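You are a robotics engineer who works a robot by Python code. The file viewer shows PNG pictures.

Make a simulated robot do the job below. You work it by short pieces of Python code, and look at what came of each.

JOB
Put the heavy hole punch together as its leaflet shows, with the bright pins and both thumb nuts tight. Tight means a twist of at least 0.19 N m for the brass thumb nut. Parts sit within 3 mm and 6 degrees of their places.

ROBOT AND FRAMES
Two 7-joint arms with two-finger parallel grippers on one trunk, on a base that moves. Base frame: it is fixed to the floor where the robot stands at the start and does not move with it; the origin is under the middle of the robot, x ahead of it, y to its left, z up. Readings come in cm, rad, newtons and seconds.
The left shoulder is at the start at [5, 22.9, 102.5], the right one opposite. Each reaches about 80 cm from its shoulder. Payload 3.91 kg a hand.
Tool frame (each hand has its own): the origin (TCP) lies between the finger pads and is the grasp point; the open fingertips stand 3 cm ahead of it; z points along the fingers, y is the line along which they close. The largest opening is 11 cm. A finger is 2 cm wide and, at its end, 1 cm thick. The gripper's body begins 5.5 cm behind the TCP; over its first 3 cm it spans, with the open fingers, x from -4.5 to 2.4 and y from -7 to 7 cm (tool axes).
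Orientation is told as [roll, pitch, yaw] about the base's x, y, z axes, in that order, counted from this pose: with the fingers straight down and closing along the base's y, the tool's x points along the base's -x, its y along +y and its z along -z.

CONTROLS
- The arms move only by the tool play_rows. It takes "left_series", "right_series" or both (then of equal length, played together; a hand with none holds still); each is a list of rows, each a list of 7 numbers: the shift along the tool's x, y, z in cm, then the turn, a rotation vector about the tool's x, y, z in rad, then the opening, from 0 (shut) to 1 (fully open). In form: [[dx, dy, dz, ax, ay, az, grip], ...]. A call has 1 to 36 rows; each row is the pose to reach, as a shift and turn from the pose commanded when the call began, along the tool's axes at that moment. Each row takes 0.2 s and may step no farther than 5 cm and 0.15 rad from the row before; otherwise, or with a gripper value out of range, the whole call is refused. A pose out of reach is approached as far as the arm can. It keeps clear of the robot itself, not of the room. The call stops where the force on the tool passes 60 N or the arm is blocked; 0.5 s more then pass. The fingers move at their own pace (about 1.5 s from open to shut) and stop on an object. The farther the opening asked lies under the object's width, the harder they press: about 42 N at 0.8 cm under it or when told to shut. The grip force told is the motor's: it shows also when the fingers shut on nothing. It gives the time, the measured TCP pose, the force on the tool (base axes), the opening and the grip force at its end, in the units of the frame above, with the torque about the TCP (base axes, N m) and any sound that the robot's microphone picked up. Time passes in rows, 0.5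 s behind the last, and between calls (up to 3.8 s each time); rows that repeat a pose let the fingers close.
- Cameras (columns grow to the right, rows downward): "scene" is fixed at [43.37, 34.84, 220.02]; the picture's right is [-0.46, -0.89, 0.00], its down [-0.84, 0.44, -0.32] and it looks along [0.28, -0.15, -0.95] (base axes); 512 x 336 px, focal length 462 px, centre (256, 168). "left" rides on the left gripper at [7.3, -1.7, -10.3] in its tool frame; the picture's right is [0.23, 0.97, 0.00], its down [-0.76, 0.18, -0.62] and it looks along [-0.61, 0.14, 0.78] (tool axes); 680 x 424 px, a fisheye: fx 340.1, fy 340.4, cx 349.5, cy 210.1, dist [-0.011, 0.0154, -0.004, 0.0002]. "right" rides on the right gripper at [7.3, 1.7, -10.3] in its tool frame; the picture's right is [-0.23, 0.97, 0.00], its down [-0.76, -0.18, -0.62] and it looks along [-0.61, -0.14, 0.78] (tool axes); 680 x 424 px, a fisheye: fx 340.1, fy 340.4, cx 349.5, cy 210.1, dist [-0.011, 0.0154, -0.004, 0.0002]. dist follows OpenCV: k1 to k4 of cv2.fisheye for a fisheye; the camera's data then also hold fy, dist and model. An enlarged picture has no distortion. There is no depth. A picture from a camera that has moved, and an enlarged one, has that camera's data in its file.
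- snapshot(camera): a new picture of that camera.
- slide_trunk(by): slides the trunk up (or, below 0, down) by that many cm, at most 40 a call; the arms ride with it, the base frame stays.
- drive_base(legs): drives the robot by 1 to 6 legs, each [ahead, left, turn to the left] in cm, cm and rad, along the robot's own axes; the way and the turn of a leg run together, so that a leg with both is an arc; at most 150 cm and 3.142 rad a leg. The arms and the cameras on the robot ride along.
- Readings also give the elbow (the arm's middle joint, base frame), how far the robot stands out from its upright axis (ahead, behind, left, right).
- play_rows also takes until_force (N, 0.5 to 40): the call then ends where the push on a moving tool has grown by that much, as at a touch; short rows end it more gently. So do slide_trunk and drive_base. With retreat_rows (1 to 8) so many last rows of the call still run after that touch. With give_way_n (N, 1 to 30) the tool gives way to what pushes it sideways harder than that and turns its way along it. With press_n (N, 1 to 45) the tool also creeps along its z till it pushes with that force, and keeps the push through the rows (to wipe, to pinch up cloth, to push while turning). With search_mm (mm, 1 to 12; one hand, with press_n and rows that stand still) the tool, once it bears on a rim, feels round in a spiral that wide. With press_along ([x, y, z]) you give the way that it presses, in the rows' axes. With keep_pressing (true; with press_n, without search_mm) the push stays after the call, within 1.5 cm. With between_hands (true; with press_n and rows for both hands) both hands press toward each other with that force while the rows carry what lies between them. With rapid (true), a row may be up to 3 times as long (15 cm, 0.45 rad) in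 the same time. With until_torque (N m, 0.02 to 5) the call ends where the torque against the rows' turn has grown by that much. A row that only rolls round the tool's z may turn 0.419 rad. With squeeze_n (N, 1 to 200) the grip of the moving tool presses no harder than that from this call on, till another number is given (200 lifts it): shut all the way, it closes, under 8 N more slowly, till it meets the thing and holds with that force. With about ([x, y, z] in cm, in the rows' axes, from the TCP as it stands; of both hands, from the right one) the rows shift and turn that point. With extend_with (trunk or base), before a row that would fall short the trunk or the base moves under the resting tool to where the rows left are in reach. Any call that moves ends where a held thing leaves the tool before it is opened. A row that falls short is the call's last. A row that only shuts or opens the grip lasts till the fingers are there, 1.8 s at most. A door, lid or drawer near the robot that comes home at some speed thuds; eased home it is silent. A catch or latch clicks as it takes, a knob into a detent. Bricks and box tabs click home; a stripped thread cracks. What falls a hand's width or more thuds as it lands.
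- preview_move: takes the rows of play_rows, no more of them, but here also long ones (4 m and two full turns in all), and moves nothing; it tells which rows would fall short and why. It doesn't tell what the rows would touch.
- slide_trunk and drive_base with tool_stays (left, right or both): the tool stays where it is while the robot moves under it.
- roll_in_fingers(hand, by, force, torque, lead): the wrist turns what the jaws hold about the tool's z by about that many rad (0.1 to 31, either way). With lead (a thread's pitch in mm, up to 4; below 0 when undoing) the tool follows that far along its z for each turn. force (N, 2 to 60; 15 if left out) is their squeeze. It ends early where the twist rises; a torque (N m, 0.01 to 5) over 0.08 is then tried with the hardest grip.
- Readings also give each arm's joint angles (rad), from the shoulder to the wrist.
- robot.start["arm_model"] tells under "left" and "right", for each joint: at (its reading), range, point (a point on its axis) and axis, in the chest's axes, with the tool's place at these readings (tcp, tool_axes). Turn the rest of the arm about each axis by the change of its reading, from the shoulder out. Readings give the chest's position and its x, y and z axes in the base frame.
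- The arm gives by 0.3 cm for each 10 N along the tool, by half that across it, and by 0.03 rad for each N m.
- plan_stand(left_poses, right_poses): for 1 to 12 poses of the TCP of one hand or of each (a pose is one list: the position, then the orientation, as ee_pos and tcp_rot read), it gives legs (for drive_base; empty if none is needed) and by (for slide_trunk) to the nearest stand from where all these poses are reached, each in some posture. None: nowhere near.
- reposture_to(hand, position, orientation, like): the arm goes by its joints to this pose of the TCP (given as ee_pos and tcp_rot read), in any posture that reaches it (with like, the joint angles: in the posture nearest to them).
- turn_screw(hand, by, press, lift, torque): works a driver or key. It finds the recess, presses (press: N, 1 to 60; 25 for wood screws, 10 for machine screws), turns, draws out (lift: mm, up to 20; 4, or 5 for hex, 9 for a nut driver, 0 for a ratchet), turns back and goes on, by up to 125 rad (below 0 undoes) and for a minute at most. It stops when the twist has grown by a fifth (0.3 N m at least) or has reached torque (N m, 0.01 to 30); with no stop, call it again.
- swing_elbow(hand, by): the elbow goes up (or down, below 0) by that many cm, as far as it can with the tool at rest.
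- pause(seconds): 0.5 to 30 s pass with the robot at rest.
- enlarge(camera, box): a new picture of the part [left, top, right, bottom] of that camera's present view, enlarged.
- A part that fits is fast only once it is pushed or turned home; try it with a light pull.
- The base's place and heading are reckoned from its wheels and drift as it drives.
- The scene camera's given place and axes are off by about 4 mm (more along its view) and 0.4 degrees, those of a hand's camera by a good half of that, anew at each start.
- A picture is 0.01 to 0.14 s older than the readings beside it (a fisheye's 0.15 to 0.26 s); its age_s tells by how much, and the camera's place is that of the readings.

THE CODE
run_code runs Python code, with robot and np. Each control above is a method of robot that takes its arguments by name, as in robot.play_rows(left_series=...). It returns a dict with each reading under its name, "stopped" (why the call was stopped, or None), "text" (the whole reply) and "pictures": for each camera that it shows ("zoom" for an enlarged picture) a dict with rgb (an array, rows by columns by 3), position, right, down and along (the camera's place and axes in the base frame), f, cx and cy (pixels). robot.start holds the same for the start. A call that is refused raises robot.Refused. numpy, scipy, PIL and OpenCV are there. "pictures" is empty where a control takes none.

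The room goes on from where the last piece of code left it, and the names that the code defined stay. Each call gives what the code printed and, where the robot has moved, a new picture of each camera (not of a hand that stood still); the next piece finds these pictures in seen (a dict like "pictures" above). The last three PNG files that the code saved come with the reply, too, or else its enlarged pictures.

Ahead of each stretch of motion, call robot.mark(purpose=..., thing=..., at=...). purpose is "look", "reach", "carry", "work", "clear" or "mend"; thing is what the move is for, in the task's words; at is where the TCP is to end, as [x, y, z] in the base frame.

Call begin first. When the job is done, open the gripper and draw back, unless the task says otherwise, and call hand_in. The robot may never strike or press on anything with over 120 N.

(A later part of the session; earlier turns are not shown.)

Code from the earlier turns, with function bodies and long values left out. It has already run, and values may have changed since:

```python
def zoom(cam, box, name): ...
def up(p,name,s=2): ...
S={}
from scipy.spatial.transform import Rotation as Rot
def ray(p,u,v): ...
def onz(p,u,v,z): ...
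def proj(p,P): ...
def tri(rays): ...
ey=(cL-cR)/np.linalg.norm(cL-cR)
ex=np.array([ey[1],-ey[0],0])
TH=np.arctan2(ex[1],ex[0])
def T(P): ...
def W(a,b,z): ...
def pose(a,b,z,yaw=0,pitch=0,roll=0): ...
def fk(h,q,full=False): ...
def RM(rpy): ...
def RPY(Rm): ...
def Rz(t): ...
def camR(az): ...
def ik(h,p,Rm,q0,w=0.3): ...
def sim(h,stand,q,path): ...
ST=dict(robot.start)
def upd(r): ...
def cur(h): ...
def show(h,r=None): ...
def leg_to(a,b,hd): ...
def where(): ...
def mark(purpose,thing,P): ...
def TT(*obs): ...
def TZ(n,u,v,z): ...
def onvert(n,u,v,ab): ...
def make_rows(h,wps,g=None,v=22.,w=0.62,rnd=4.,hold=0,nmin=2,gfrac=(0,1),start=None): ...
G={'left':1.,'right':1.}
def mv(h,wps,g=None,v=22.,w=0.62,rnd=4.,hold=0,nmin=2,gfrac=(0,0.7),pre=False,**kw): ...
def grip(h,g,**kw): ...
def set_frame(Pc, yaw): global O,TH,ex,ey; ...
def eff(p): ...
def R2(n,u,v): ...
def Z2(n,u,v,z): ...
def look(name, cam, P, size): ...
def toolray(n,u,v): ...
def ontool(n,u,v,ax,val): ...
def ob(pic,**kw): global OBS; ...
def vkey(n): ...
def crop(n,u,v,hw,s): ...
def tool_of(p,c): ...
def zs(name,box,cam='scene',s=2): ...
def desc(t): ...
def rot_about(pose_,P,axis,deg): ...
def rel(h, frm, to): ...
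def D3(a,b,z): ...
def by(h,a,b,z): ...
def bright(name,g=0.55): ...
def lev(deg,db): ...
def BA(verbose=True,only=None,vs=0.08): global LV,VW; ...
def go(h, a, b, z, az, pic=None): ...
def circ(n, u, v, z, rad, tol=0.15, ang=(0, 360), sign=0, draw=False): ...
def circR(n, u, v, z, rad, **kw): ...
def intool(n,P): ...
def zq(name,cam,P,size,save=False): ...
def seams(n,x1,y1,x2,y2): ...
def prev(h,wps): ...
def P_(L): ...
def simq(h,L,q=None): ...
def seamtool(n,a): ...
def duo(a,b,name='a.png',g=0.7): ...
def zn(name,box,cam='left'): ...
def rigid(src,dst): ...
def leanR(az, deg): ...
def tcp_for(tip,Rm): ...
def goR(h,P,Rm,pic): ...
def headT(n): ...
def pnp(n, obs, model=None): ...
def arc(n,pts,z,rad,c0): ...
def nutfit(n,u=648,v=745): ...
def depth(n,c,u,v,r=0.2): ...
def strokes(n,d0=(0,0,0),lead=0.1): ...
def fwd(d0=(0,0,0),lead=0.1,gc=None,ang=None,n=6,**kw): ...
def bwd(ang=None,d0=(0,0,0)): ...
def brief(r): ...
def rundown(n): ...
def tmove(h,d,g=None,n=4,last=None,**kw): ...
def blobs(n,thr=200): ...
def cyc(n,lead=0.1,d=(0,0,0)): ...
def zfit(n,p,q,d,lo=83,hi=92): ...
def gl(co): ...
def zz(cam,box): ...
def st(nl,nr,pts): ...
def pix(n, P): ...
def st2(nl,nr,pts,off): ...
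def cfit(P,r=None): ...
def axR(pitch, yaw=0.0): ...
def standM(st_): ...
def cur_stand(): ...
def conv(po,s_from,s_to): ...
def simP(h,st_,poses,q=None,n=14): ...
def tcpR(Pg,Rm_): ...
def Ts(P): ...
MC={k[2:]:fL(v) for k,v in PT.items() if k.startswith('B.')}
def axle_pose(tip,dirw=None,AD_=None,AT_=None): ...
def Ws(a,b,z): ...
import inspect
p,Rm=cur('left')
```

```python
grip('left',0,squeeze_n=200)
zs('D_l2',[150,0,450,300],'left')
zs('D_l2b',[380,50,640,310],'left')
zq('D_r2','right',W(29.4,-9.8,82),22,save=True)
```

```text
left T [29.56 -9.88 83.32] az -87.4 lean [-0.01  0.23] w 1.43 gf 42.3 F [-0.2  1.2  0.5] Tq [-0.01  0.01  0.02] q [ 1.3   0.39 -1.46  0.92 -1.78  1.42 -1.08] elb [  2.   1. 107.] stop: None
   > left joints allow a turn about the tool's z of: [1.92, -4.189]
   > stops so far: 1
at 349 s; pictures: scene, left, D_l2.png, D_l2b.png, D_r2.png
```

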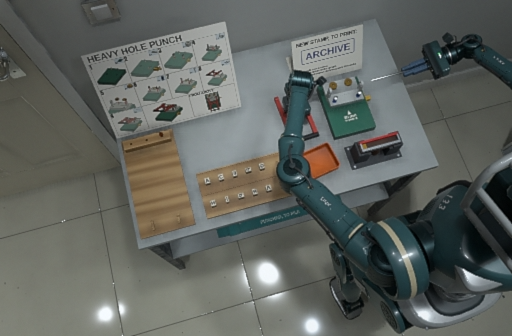

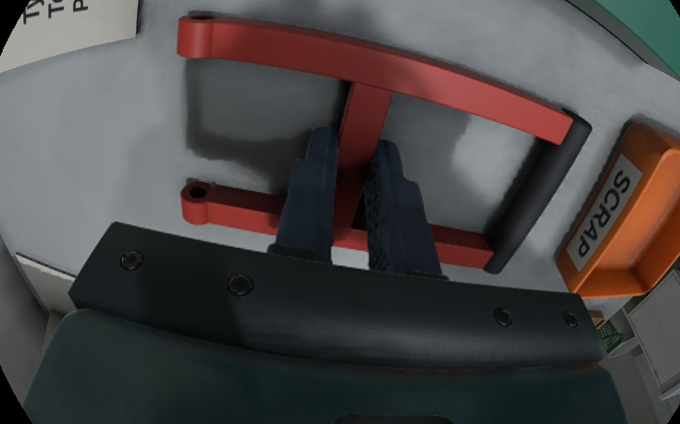

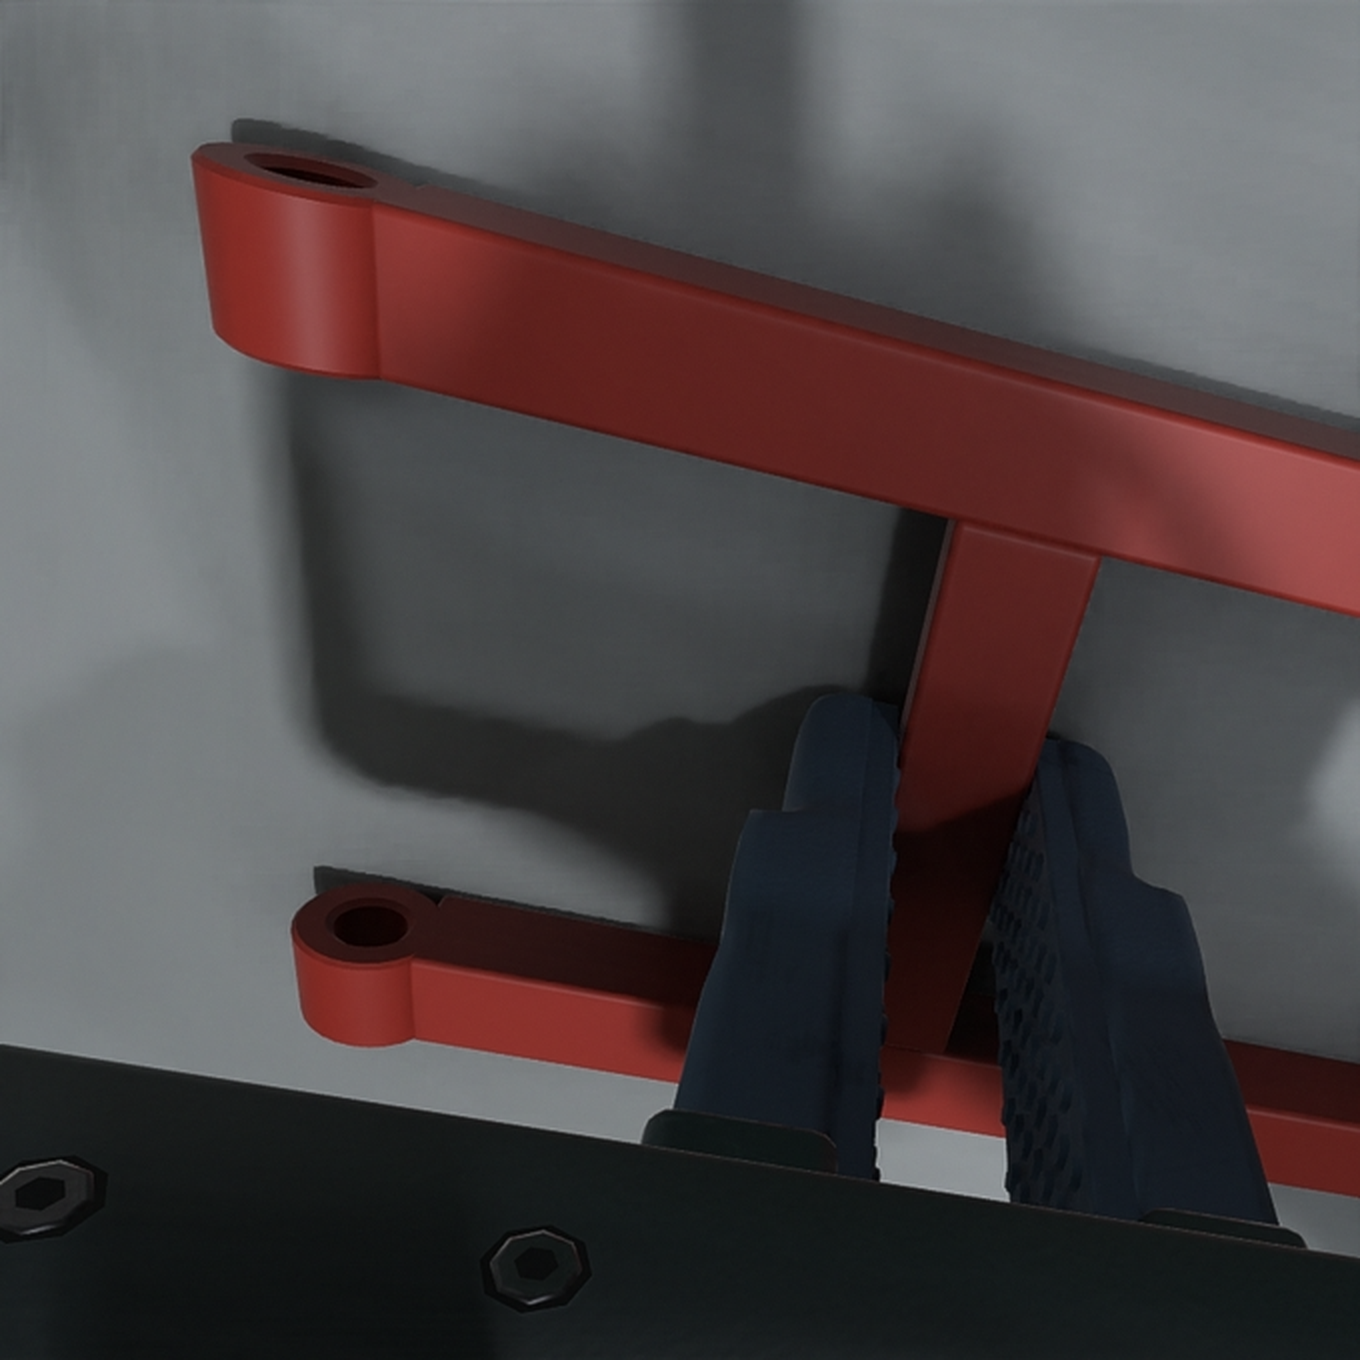

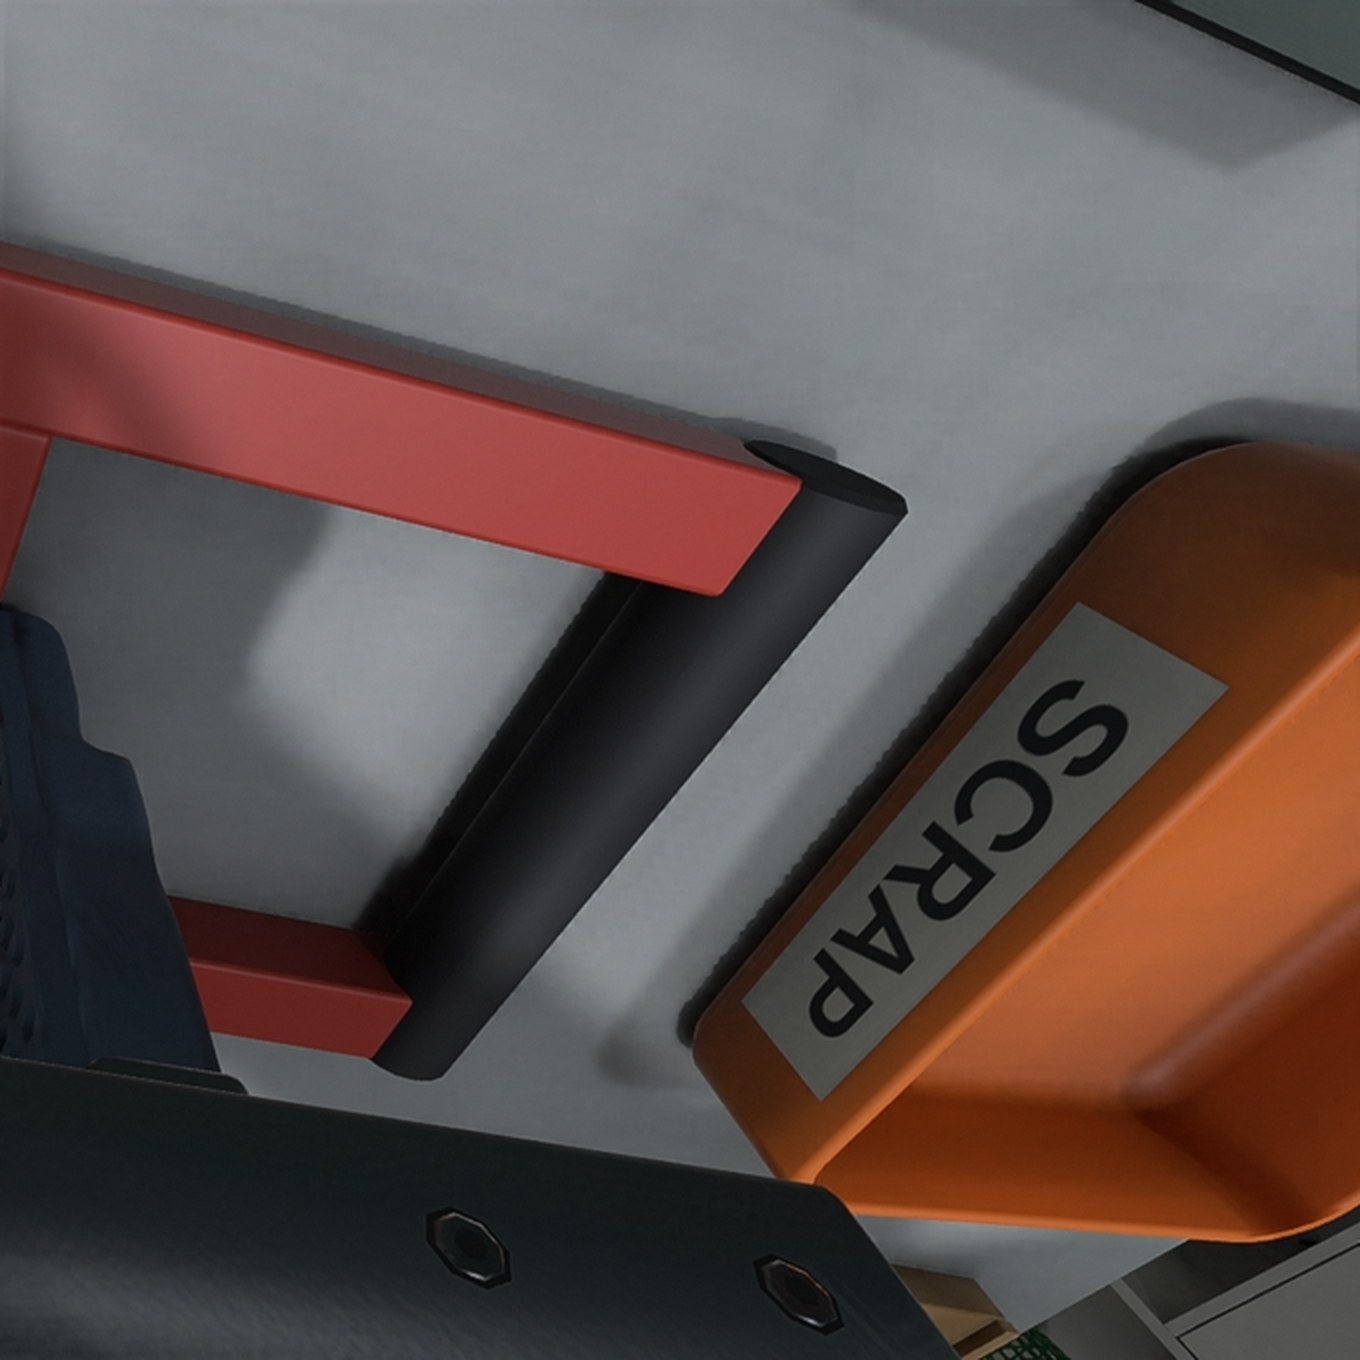

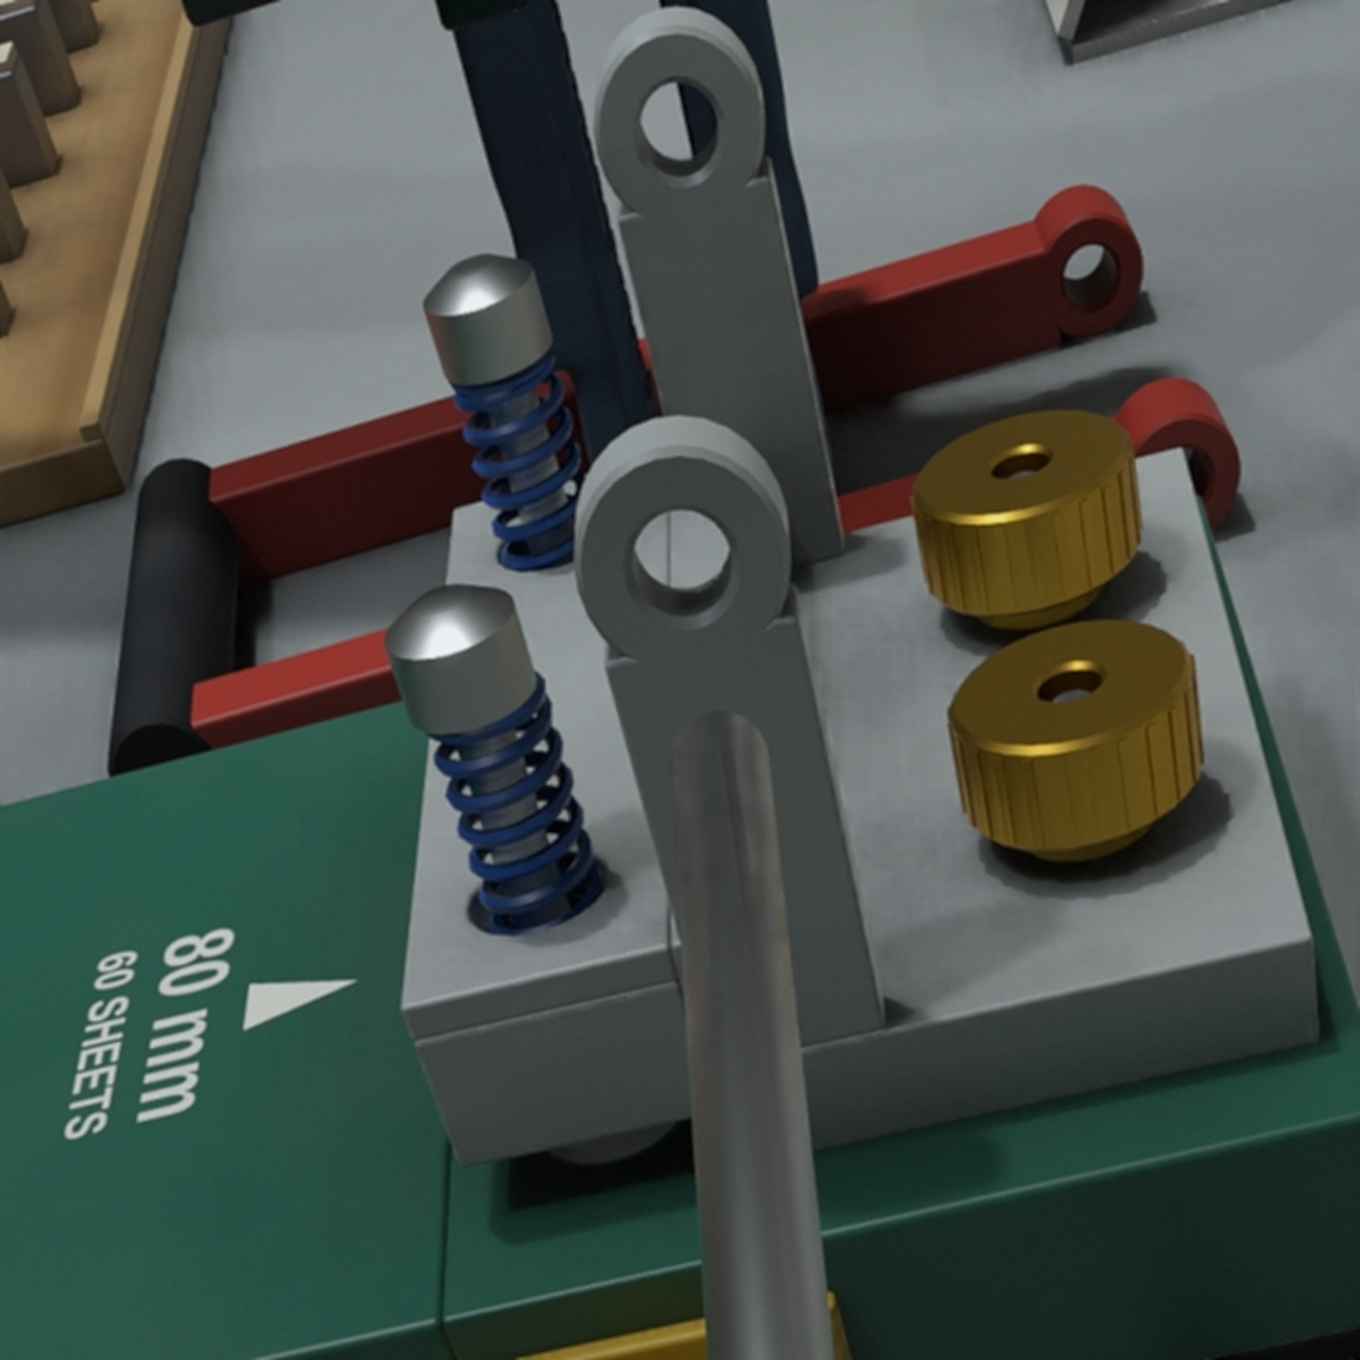

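```python
n='D_l2'
for nm,L in dict(no=[(373,203),(1360,462)],ni=[(380,378),(950,520),(1360,615)],fi=[(412,960),(1360,1125)],fo=[(413,1036),(1360,1195)]).items():
    print(nm,[ontool(n,u,v,2,2.0).round(2) for u,v in L])
n='D_l2b'
print([ontool(n,u,v,2,2.0).round(2) for u,v in[(801,484),(721,595),(411,1002),(371,1057)]])
for x in (4.8,4.85,4.9,4.95): print('near hole',ontool('D_l2',311,171,0,x).round(2))
for x in (-3.0,-3.1,-3.2): print('far hole',ontool('D_l2',371,923,0,x).round(2), 'top',ontool('D_l2',365,963,0,x).round(2),'bot',ontool('D_l2',378,884,0,x).round(2),'front',ontool('D_l2',293,925,0,x).round(2),'arm top',ontool('D_l2',412,960,0,x).round(2),'arm bot',ontool('D_l2',445,897,0,x).round(2),ontool('D_l2',712,940,0,x).round(2),ontool('D_l2b',175,899,0,x).round(2),ontool('D_l2b',385,935,0,x).round(2))
```

```text
no [array([ 4.85, -6.07,  2.  ]), array([4.84, 2.84, 2.  ])]
ni [array([ 3.48, -6.09,  2.  ]), array([ 3.44, -0.78,  2.  ]), array([3.48, 3.49, 2.  ])]
fi [array([-3.31, -6.09,  2.  ]), array([-3.27,  6.73,  2.  ])]
fo [array([-4.61, -6.13,  2.  ]), array([-4.62,  7.38,  2.  ])]
[array([4.79, 8.66, 2.  ]), array([3.48, 8.69, 2.  ]), array([-3.37,  8.62,  2.  ]), array([-4.64,  8.63,  2.  ])]
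near hole [ 4.8  -6.93  2.92]
near hole [ 4.85 -6.81  2.63]
near hole [ 4.9  -6.69  2.34]
near hole [ 4.95 -6.57  2.05]
far hole [-3.   -6.63  2.2 ] top [-3.   -6.43  1.44] bot [-3.   -6.83  3.  ] front [-3.   -7.43  1.9 ] arm top [-3.   -5.95  1.64] arm bot [-3.   -5.99  2.99] [-3.   -2.54  3.12] [-3.    4.89  2.96] [-3.    8.36  3.02]
far hole [-3.1  -6.68  2.32] top [-3.1  -6.48  1.55] bot [-3.1  -6.88  3.13] front [-3.1  -7.49  2.02] arm top [-3.1  -6.    1.76] arm bot [-3.1  -6.03  3.11] [-3.1  -2.55  3.25] [-3.1   4.95  3.09] [-3.1   8.47  3.15]
far hole [-3.2  -6.73  2.44] top [-3.2  -6.52  1.67] bot [-3.2  -6.93  3.26] front [-3.2  -7.55  2.13] arm top [-3.2  -6.04  1.87] arm bot [-3.2  -6.07  3.24] [-3.2  -2.55  3.38] [-3.2   5.02  3.21] [-3.2   8.57  3.28]
at 349 s; pictures: none, as the robot has not moved
```

```python
def TB(n,u,v,b):
    o,d=R2(n,u,v); ob=T(o)[1]; db=d@ey
    return T(o+d*(b-ob)/db)
n='D_r2'
print('R ear hole',TB(n,682,568,-32.05).round(2),'L ear hole',TB(n,679,128,-21.3).round(2))
print('R pin rim',TB(n,451,621,-30.3).round(2),'L pin rim',TB(n,480,288,-22.3).round(2))
print('cam',T(R2(n,0,0)[0]))
zq('D_r3','right',W(29.4,-31,88.2),7,save=True)
zq('D_r4','right',W(29.4,-22,88.2),8,save=True)
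zs('D_s1',[140,85,230,135],'scene')
```

```text
R ear hole [ 30.25 -32.05  88.77] L ear hole [ 30.59 -21.3   88.71]
R pin rim [ 27.86 -30.3   88.11] L pin rim [ 28.06 -22.3   88.09]
cam [ 32.1   -56.928  99.241]
at 349 s; pictures: D_r3.png, D_r4.png, D_s1.png
```

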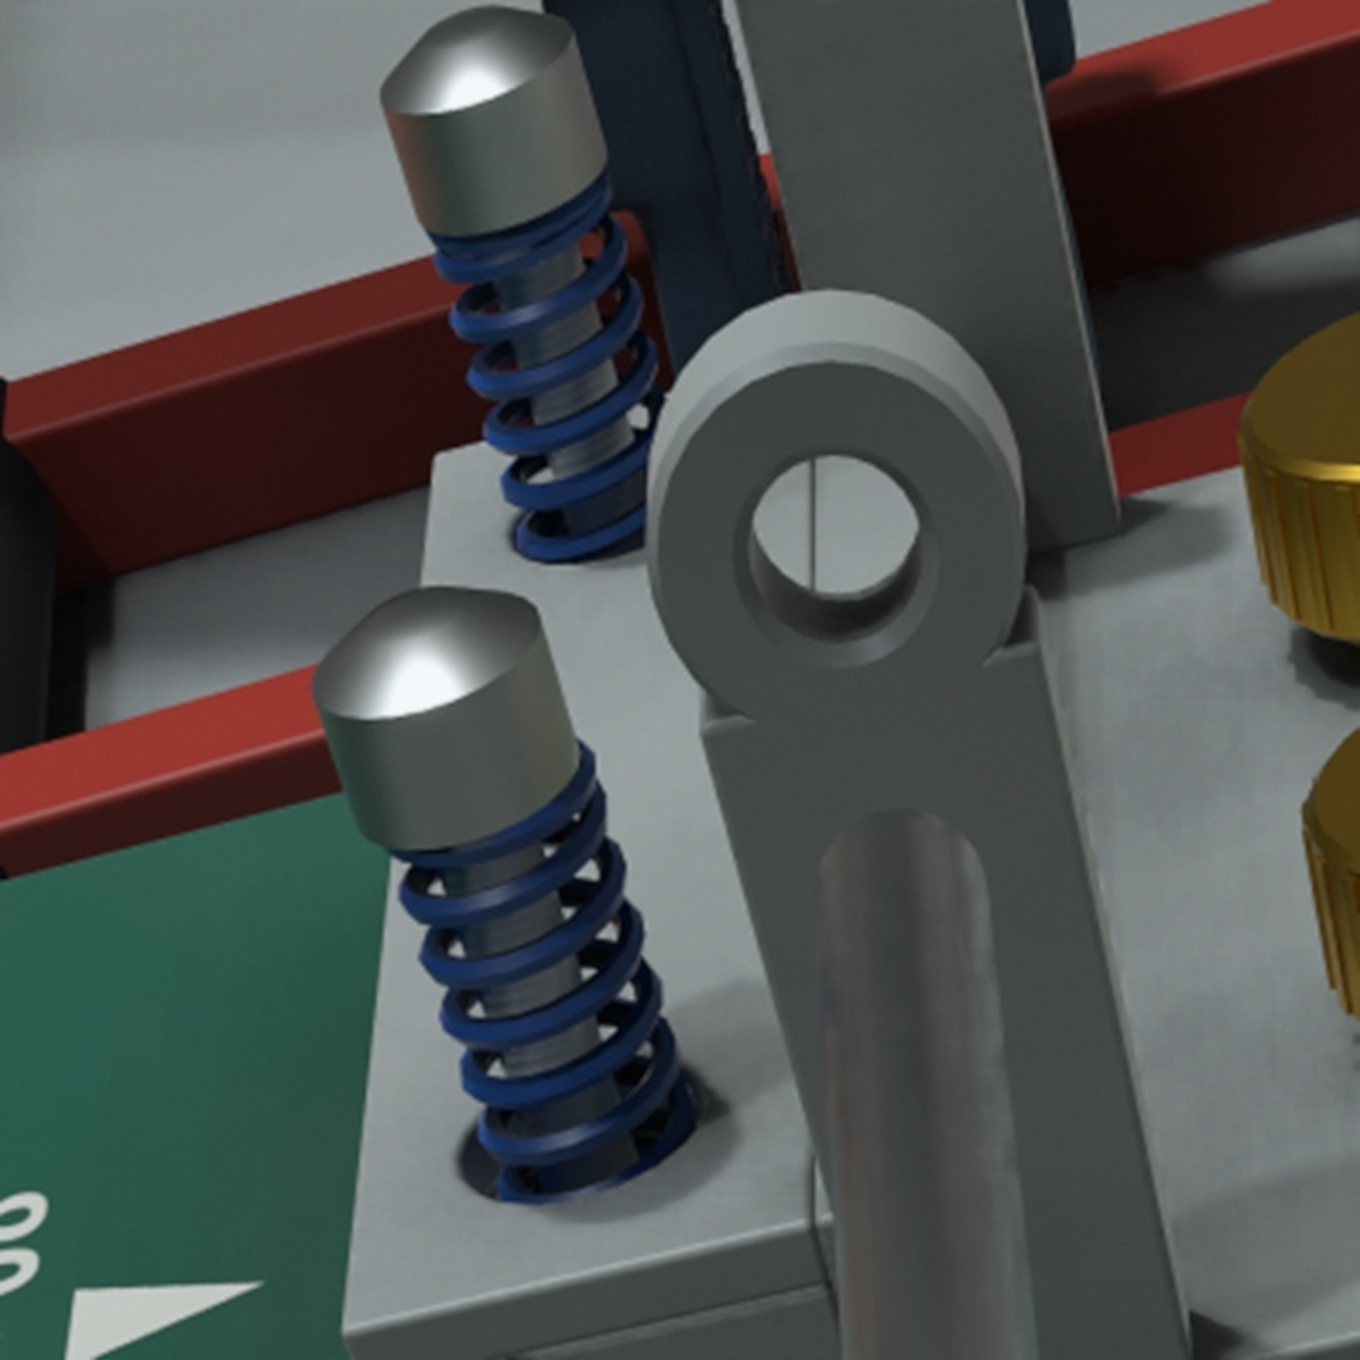

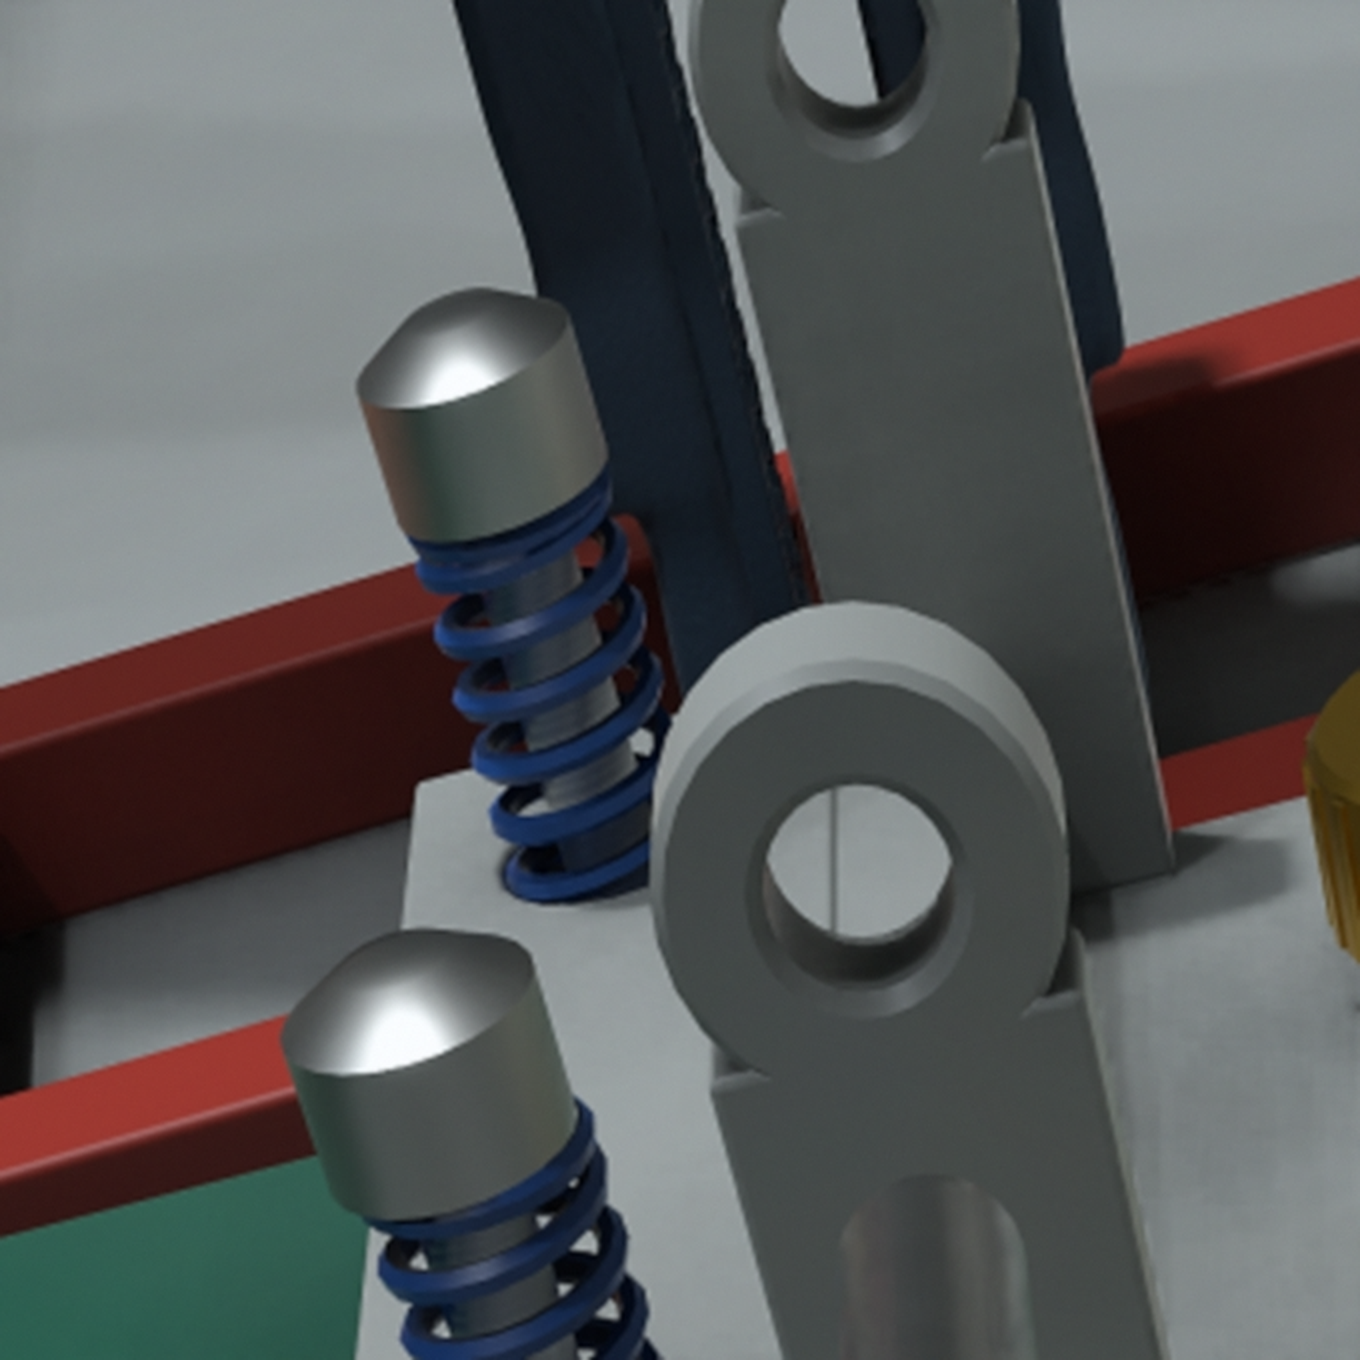

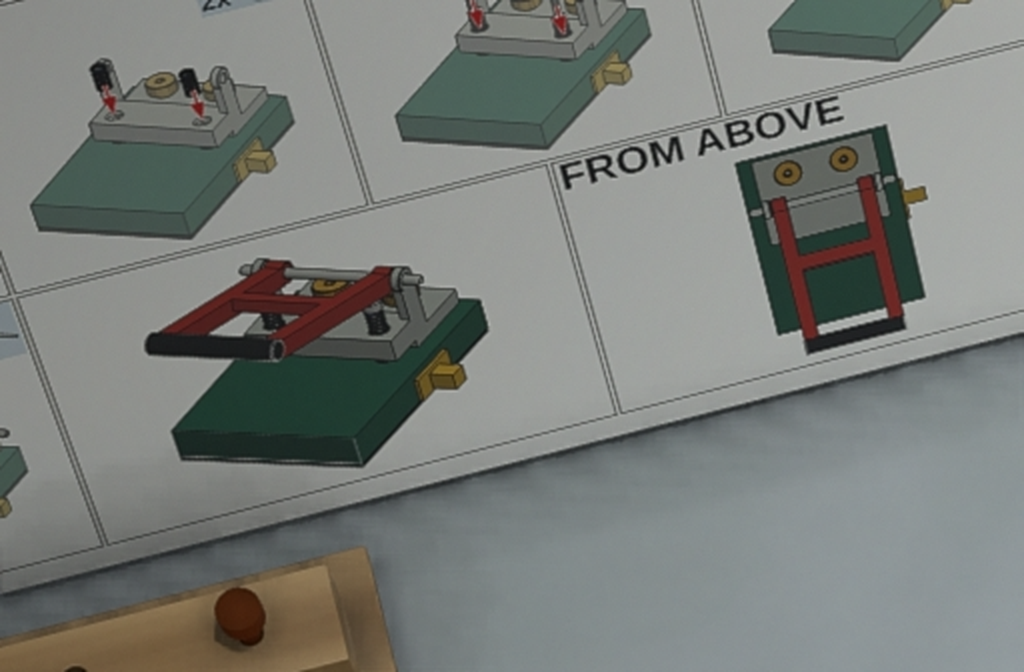

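```python
zs('D_s2',[148,98,192,128],'scene')
zs('D_s3',[108,108,152,138],'scene')
zs('D_s4',[70,10,260,140],'scene')
print([k for k in S.keys()])
```

```text
['base', 'lever', 'head', 'b1', 'b2', 'drawer', 'l1', 'r1', 'l2', 'stamp', 'tabL', 'tabR', 'rb', 'lb', 'A_rbase', 'A_lbase', 'A_lhead', 'A_slot', 'A_dr1', 'A_head2', 'A_fing35', '0_left', '0_right', 'A_dr2', 'A_head3', 'A_rf', 'A_dr3', 'A_l4', 'A_r4', 'A_s4', 'A_dr4', 'A_r5', 'A_dr5', 'A_s5', 'A_r6', 'A_s6', 'A_dr6', 'A_r7', 'A_dr7', 'A_r8', 'A_dr8', 'A_s8', 'B_r1', 'B_l1', 'B_d1', 'B_d1w', 'B_d2', 'B_d3', 'B_d4', 'B_d5', 'B_d5w', 'B_d5l', 'B_d6', 'B_t', 'B_d7', 'B_t2', 'B_d8', 'B_e1', 'B_sp1', 'B_e3', 'B_e5', 'B_e5r', 'B_e5studL', 'B_e5studR', 'B_e6', 'B_e7', 'B_e8', 'B_h1', 'B_hr', 'B_h2', 'B_h3', 'B_h4', 'B_h5', 'B_h5z', 'B_h6', 'B_n1', 'B_r9', 'B_ax1', 'B_n2', 'B_n3', 'B_n4', 'B_n5', 'B_n6', 'B_n7', 'B_n7r', 'B_n8', 'B_n8r', 'B_n9', 'B_n10', 'B_n10r', 'B_n10w', 'B_n11', 'B_n12', 'B_n12r', 'B_n13', 'B_n13r', 'B_n14', 'B_n14r', 'B_n15', 'B_n15r', 'B_m1', 'B_m1w', 'B_m1s', 'B_m2', 'B_m3', 'B_m4', 'B_m4w', 'B_m4b', 'B_m5', 'B_m5w', 'B_m6', 'B_m7', 'B_m8', 'B_m9', 'B_m10', 'B_s1', 'B_s1r', 'B_s2', 'B_s3', 'B_s4', 'B_s4w', 'B_s5', 'B_s5r', 'B_s6', 'B_s6r', 'B_s7', 'B_t1', 'B_t1r', 'B_t3', 'B_t3w', 'B_t4', 'B_t4r', 'B_t5', 'B_t5r', 'B_t6', 'B_p1', 'B_p1w', 'B_p1r', 'B_p2', 'B_p3', 'B_p4', 'B_p4w', 'B_p4r', 'B_p5', 'B_p5r', 'B_p6', 'B_p6r', 'B_p7r', 'B_p8', 'B_p8r', 'B_q1', 'B_q1w', 'B_q2', 'B_q4', 'B_q4r', 'B_q5', 'B_q5r', 'B_q6', 'B_q6r', 'B_q7w', 'B_q7l', 'B_q7r', 'B_base', 'B_a1', 'B_a1r', 'B_a2', 'B_a3', 'B_wh', 'C_h1', 'C_h1l', 'C_h1w', 'C_h1p', 'C_h1f', 'C_h2', 'C_h2l', 'C_h3', 'C_h3l', 'C_l1', 'C_l1r', 'leaf9', 'C_l1e', 'C_l1f', 'D_l0', 'D_r0', 'D_l1', 'D_r1', 'D_l2', 'D_l2b', 'D_r2', 'D_r3', 'D_r4', 'D_s1', 'D_s2',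 'D_s3', 'D_s4']
at 349 s; pictures: D_s2.png, D_s3.png, D_s4.png
```

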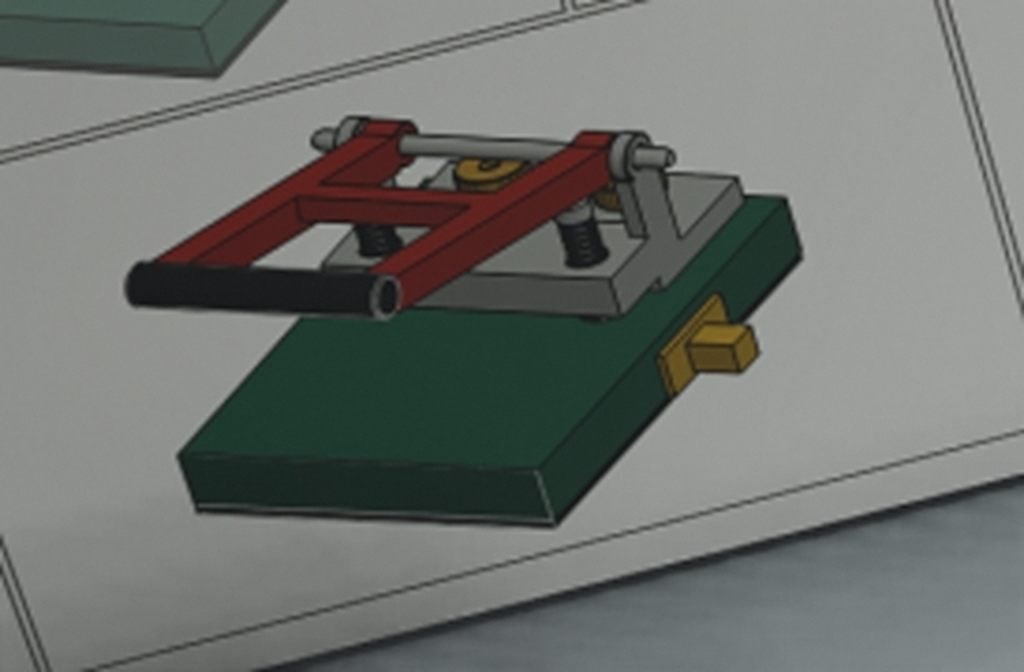

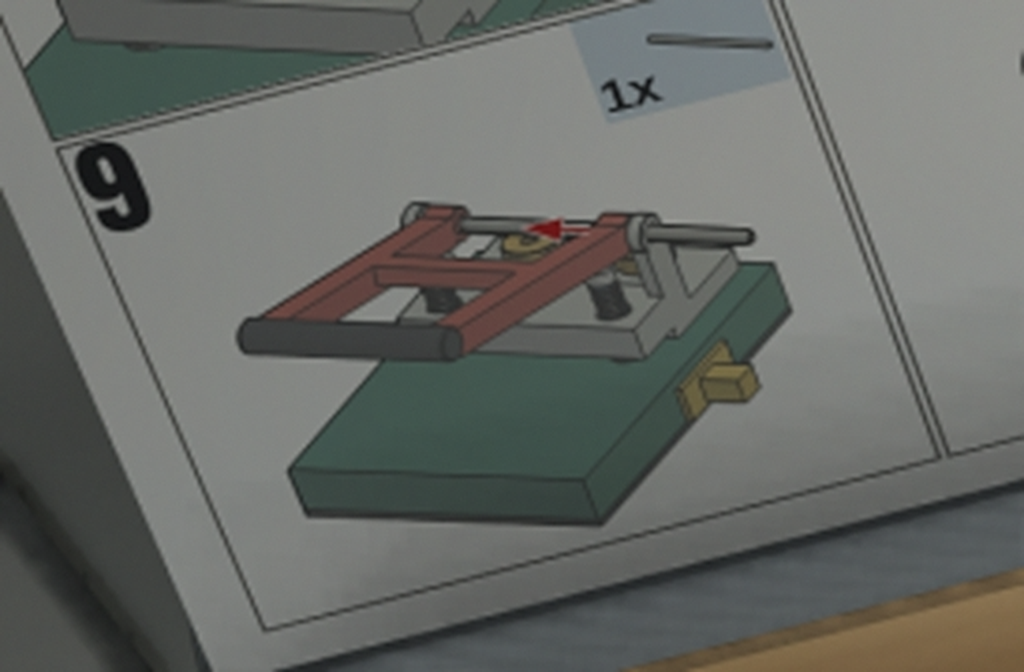

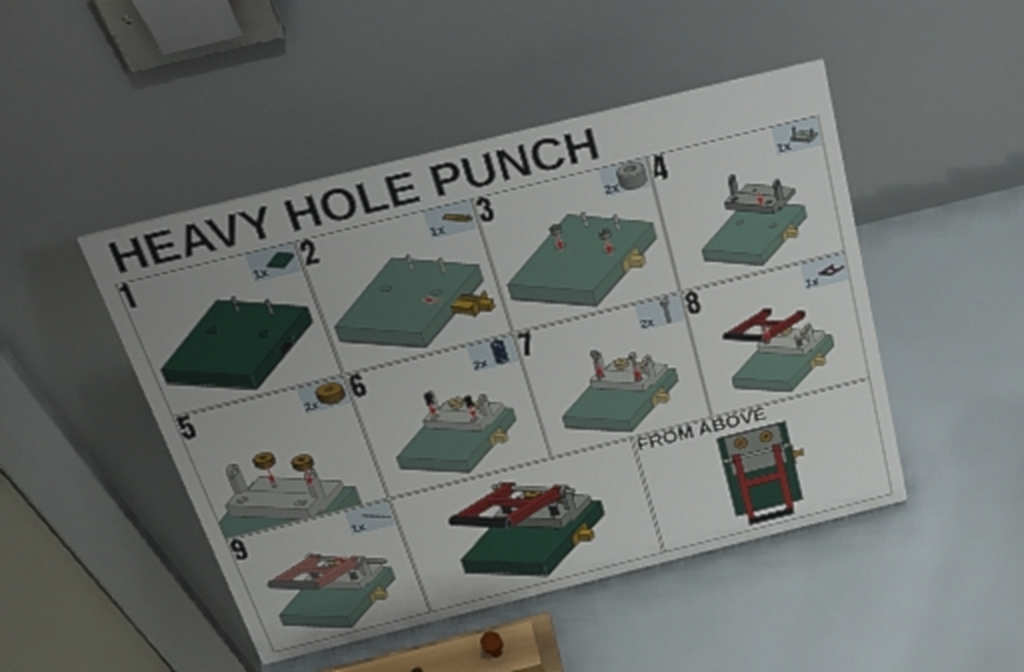

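```python
import cv2
# rectify by leaflet corners (rays -> common plane)
def nrm(n,u,v):
    o,d=R2(n,u,v); return (d/(-d[2]))[:2]
src=np.array([nrm('D_s4',*c) for c in[(78,238),(824,59),(906,500),(265,664)]],np.float32)
H=cv2.getPerspectiveTransform(src,np.array([[0,0],[60,0],[60,40],[0,40]],np.float32))
def rc(u,v):
    x=H@np.r_[nrm('D_s2',u,v),1]; return x[:2]/x[2]
print(MC)
FR,BR,FL,FRb=rc(538,470),rc(786,198),rc(180,455),rc(555,525)
La=np.linalg.norm(np.array(MC['FR'])-np.array(MC['BR'])); Lb=np.linalg.norm(np.array(MC['FR'])-np.array(MC['FL']))
ua=(BR-FR)/La; ub=(FL-FR)/Lb; print(La,Lb,ua,ub,(FR-FRb))
axR_=rc(671,157); hR=rc(386,297)
# vertical scale from the axle's right end
g=FR+ua*(30.58-MC['FR'][0])+ub*(-33.1-MC['FR'][1]); print('axle above base',axR_-g); uz=(axR_-g)/5.75
d=hR-(axR_+ub*(6.8-4.9)); x=np.linalg.solve(np.column_stack([ua,uz]),d); print(x,np.degrees(np.arctan2(x[1],-x[0])),np.hypot(*x))
EY=np.array([0.1,-6.8,2.6])
def lever_pose(eye,tilt,az=-90.,roll=0.):
    Rm=camR(az); Rm=Rm@Rot.from_rotvec([-np.radians(tilt),0,0]).as_matrix()
    Rm=Rot.from_rotvec(ex*np.radians(roll)).as_matrix()@Rm
    return (eye-Rm@EY,Rm)
for t in (12,17):
    pz=lever_pose(W(30.58,-26.3,88.75),t); print(desc(pz),'handle',T(pz[0]+pz[1]@np.array([0.1,8.9,2.6])).round(2))
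    hov=lever_pose(W(30.3,-26.3,92.0),t)
    p,Rm=cur('left')
    wps=[(p+[0,0,9],None),lever_pose(W(34.5,-12,93.5),t/3,-88),lever_pose(W(30.3,-26.3,93.5),t),hov,pz]
    mv('left',wps,pre=True)
print([ (j['range']) for j in robot.start['arm_model']['left']['joints']] if 'joints' in robot.start['arm_model']['left'] else robot.start['arm_model']['left'])
```

```text
{'holeR': array([ 89.811, -26.841,  83.024]), 'holeL': array([ 91.435, -19.009,  83.031]), 'tip': array([ 87.5  , -22.299,  83.059]), 'FL': array([ 81.234, -13.935,  83.029]), 'FR': array([ 78.485, -27.502,  83.029]), 'BL': array([ 99.824, -17.684,  83.029]), 'seamFL': array([ 90.175, -15.747,  83.019]), 'seamBL': array([ 93.933, -16.54 ,  83.032]), 'seamFR': array([ 87.391, -29.348,  83.006]), 'barR1': array([ 93.934, -10.097,  81.519]), 'barR2': array([ 95.429, -10.319,  81.514]), 'card': array([104.809, -12.059,  80.184]), 'barL2': array([96.485, -3.75 , 81.519]), 'hpR': array([108.949,  -6.722,  82.644]), 'hFR': array([107.061,  -7.644,  82.631]), 'leaf': array([105.761,   7.758,  80.184]), 'levOutR': array([101.063, -12.758,  81.06 ]), 'studR': array([ 95.596, -26.62 ,  85.523]), 'studL': array([ 96.644, -21.524,  85.533]), 'seamBR': array([ 91.126, -30.116,  83.029]), 'BR': array([ 97.046, -31.358,  83.029]), 'hpL': array([112.04 ,   0.66 ,  82.646]), 'hhR': array([114.662,  -7.601,  81.256]), 'hFL': array([111.371,   2.643,  82.641]), 'hBR': array([115.339, -11.122,  81.256]), 'earLin': array([114.622,   0.578,  86.046]), 'hhL': array([116.767,  -2.776,  81.256])}
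18.957954983294986 13.842598199538958 [ 0.344 -0.243] [-0.498 -0.17 ] [ 0.014 -1.335]
axle above base [ 18.22  -18.732]
[-34.387   2.019] 3.3594251525204664 34.44574173997221
[ 24.47 -26.2   92.71] az -90.00 lean [-12.   0.] handle [ 15.22 -26.3   92.01]
10 every row is in reach
[ 24.84 -26.2   93.22] az -90.00 lean [-17.   0.] handle [ 15.57 -26.3   93.34]
10 every row is in reach
{'at': [2.22006, 0.79517, -1.71618, 1.26309, -1.22225, 2.00992, -2.62794], 'range': [[-1.15192, 2.96706], [-0.40143, 2.56563], [-2.56563, 2.56563], [0.03491, 2.51327], [-2.86234, 2.86234], [-2.00713, 2.00713], [-3.00197, 3.00197]], 'point': [[5.0, 16.46, 0.0], [5.0, 22.9, 0.0], [10.19, 29.54, 3.94], [23.59, 43.65, 13.75], [31.83, 41.17, 18.45], [47.92, 32.11, 27.12], [47.92, 32.11, 21.62]], 'axis': [[0.0, -1.0, 0.0], [-0.6045, 0.0, 0.7966], [-0.5577, -0.714, -0.4233], [0.5157, 0.1015, -0.8507], [-0.7887, 0.4439, -0.4252], [0.4905, 0.8714, -0.0001], [0.0, 0.0001, 1.0]], 'slides': [False, False, False, False, False, False, False], 'tcp': [47.92, 32.11, 8.12], 'tool_axes': [[-1.0, -0.001, 0.0], [-0.001, 1.0, -0.0001], [0.0, -0.0001, -1.0]]}
at 349 s; pictures: scene
```

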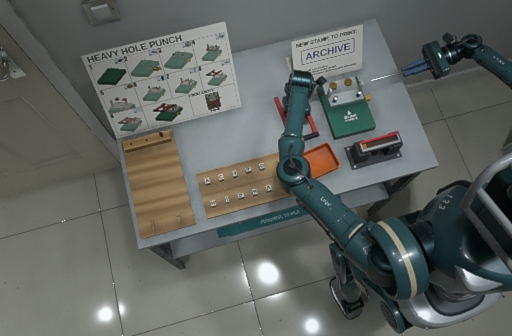

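```python
g=FR+ua*(30.58-17.24)+ub*(0.14); uz=(axR_-g)/5.75; print(uz,(FR-FRb)/2.9)
for uz_ in (uz,(FR-FRb)/2.9):
    d=hR-(axR_+ub*(6.8-4.9)); x=np.linalg.solve(np.column_stack([ua,uz_]),d); print(x,np.degrees(np.arctan2(x[1],-x[0])),np.hypot(*x))
x,y,t=ST['robot x, y, heading']; c=T(ST['chest position']); stC=(c[0],c[1],np.degrees(t-TH),c[2]); print(stC)
p,Rm=cur('left'); print('eye now',T(p+Rm@EY))
t=16
wps=[(p+[0,0,9],Rm),lever_pose(W(34.5,-12,93.5),t/3,-88),lever_pose(W(30.5,-26.3,93.5),t),lever_pose(W(30.5,-26.3,91.5),t),lever_pose(W(30.58,-26.3,88.75),t)]
simP('left',stC,wps)
```

```text
[-0.001 -0.497] [ 0.005 -0.46 ]
[-15.795   4.13 ] 14.65464102870337 16.326005883840804
[-15.866   4.499] 15.831523582961484 16.491413854116164
(np.float64(-28.623763168459273), np.float64(-34.34936340841363), np.float64(4.499313279409648), np.float64(114.94))
eye now [36.362 -9.67  80.72 ]
[29.6 -9.9 92.3] [ 1.43  0.44 -1.42  1.02 -1.73  1.59 -1.03] err 0.00 0.000 d 55.1
[ 28.  -12.1  96.7] [ 1.5   0.4  -1.4   1.02 -1.65  1.74 -1.  ] err 0.00 0.000 d 55.2
[ 24.7 -26.2  97.9] [ 1.52  0.06 -1.39  0.84 -1.55  1.88 -0.85] err 0.00 0.000 d 57.4
[ 24.7 -26.2  95.9] [ 1.48  0.06 -1.4   0.84 -1.56  1.85 -0.86] err 0.00 0.000 d 57.4
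[ 24.8 -26.2  93.1] [ 1.44  0.05 -1.42  0.82 -1.59  1.8  -0.87] err 0.00 0.000 d 57.6
at 349 s; pictures: none, as the robot has not moved
```

```python
p,Rm=cur('left'); t=16
wps=[(p+[0,0,7.5],None),lever_pose(W(35.0,-11.5,93.0),t/3,-88),lever_pose(W(30.6,-25.3,93.2),t,-90.5),lever_pose(W(30.45,-26.3,91.3),t,-90.5)]
mark('carry','red lever',lever_pose(W(30.5,-26.3,88.75),t)[0])
mv('left',wps,v=15,rnd=2.5)
zs('D_l3',[150,0,450,300],'left')
zq('D_r5','right',W(28,-27,90),16,save=True)
```

```text
left T [ 24.66 -26.3   95.8 ] az -90.4 lean [-15.5   -0.11] w 1.43 gf 42.3 F [ 0.2  0.2 -2.4] Tq [ 0.03 -0.04 -0.03] q [ 1.48  0.07 -1.4   0.85 -1.56  1.84 -0.86] elb [  6.  -9. 112.] stop: None
   > left joints allow a turn about the tool's z of: [2.094, -3.84]
   > stops so far: 1
at 352 s; pictures: scene, left, D_l3.png, D_r5.png
```

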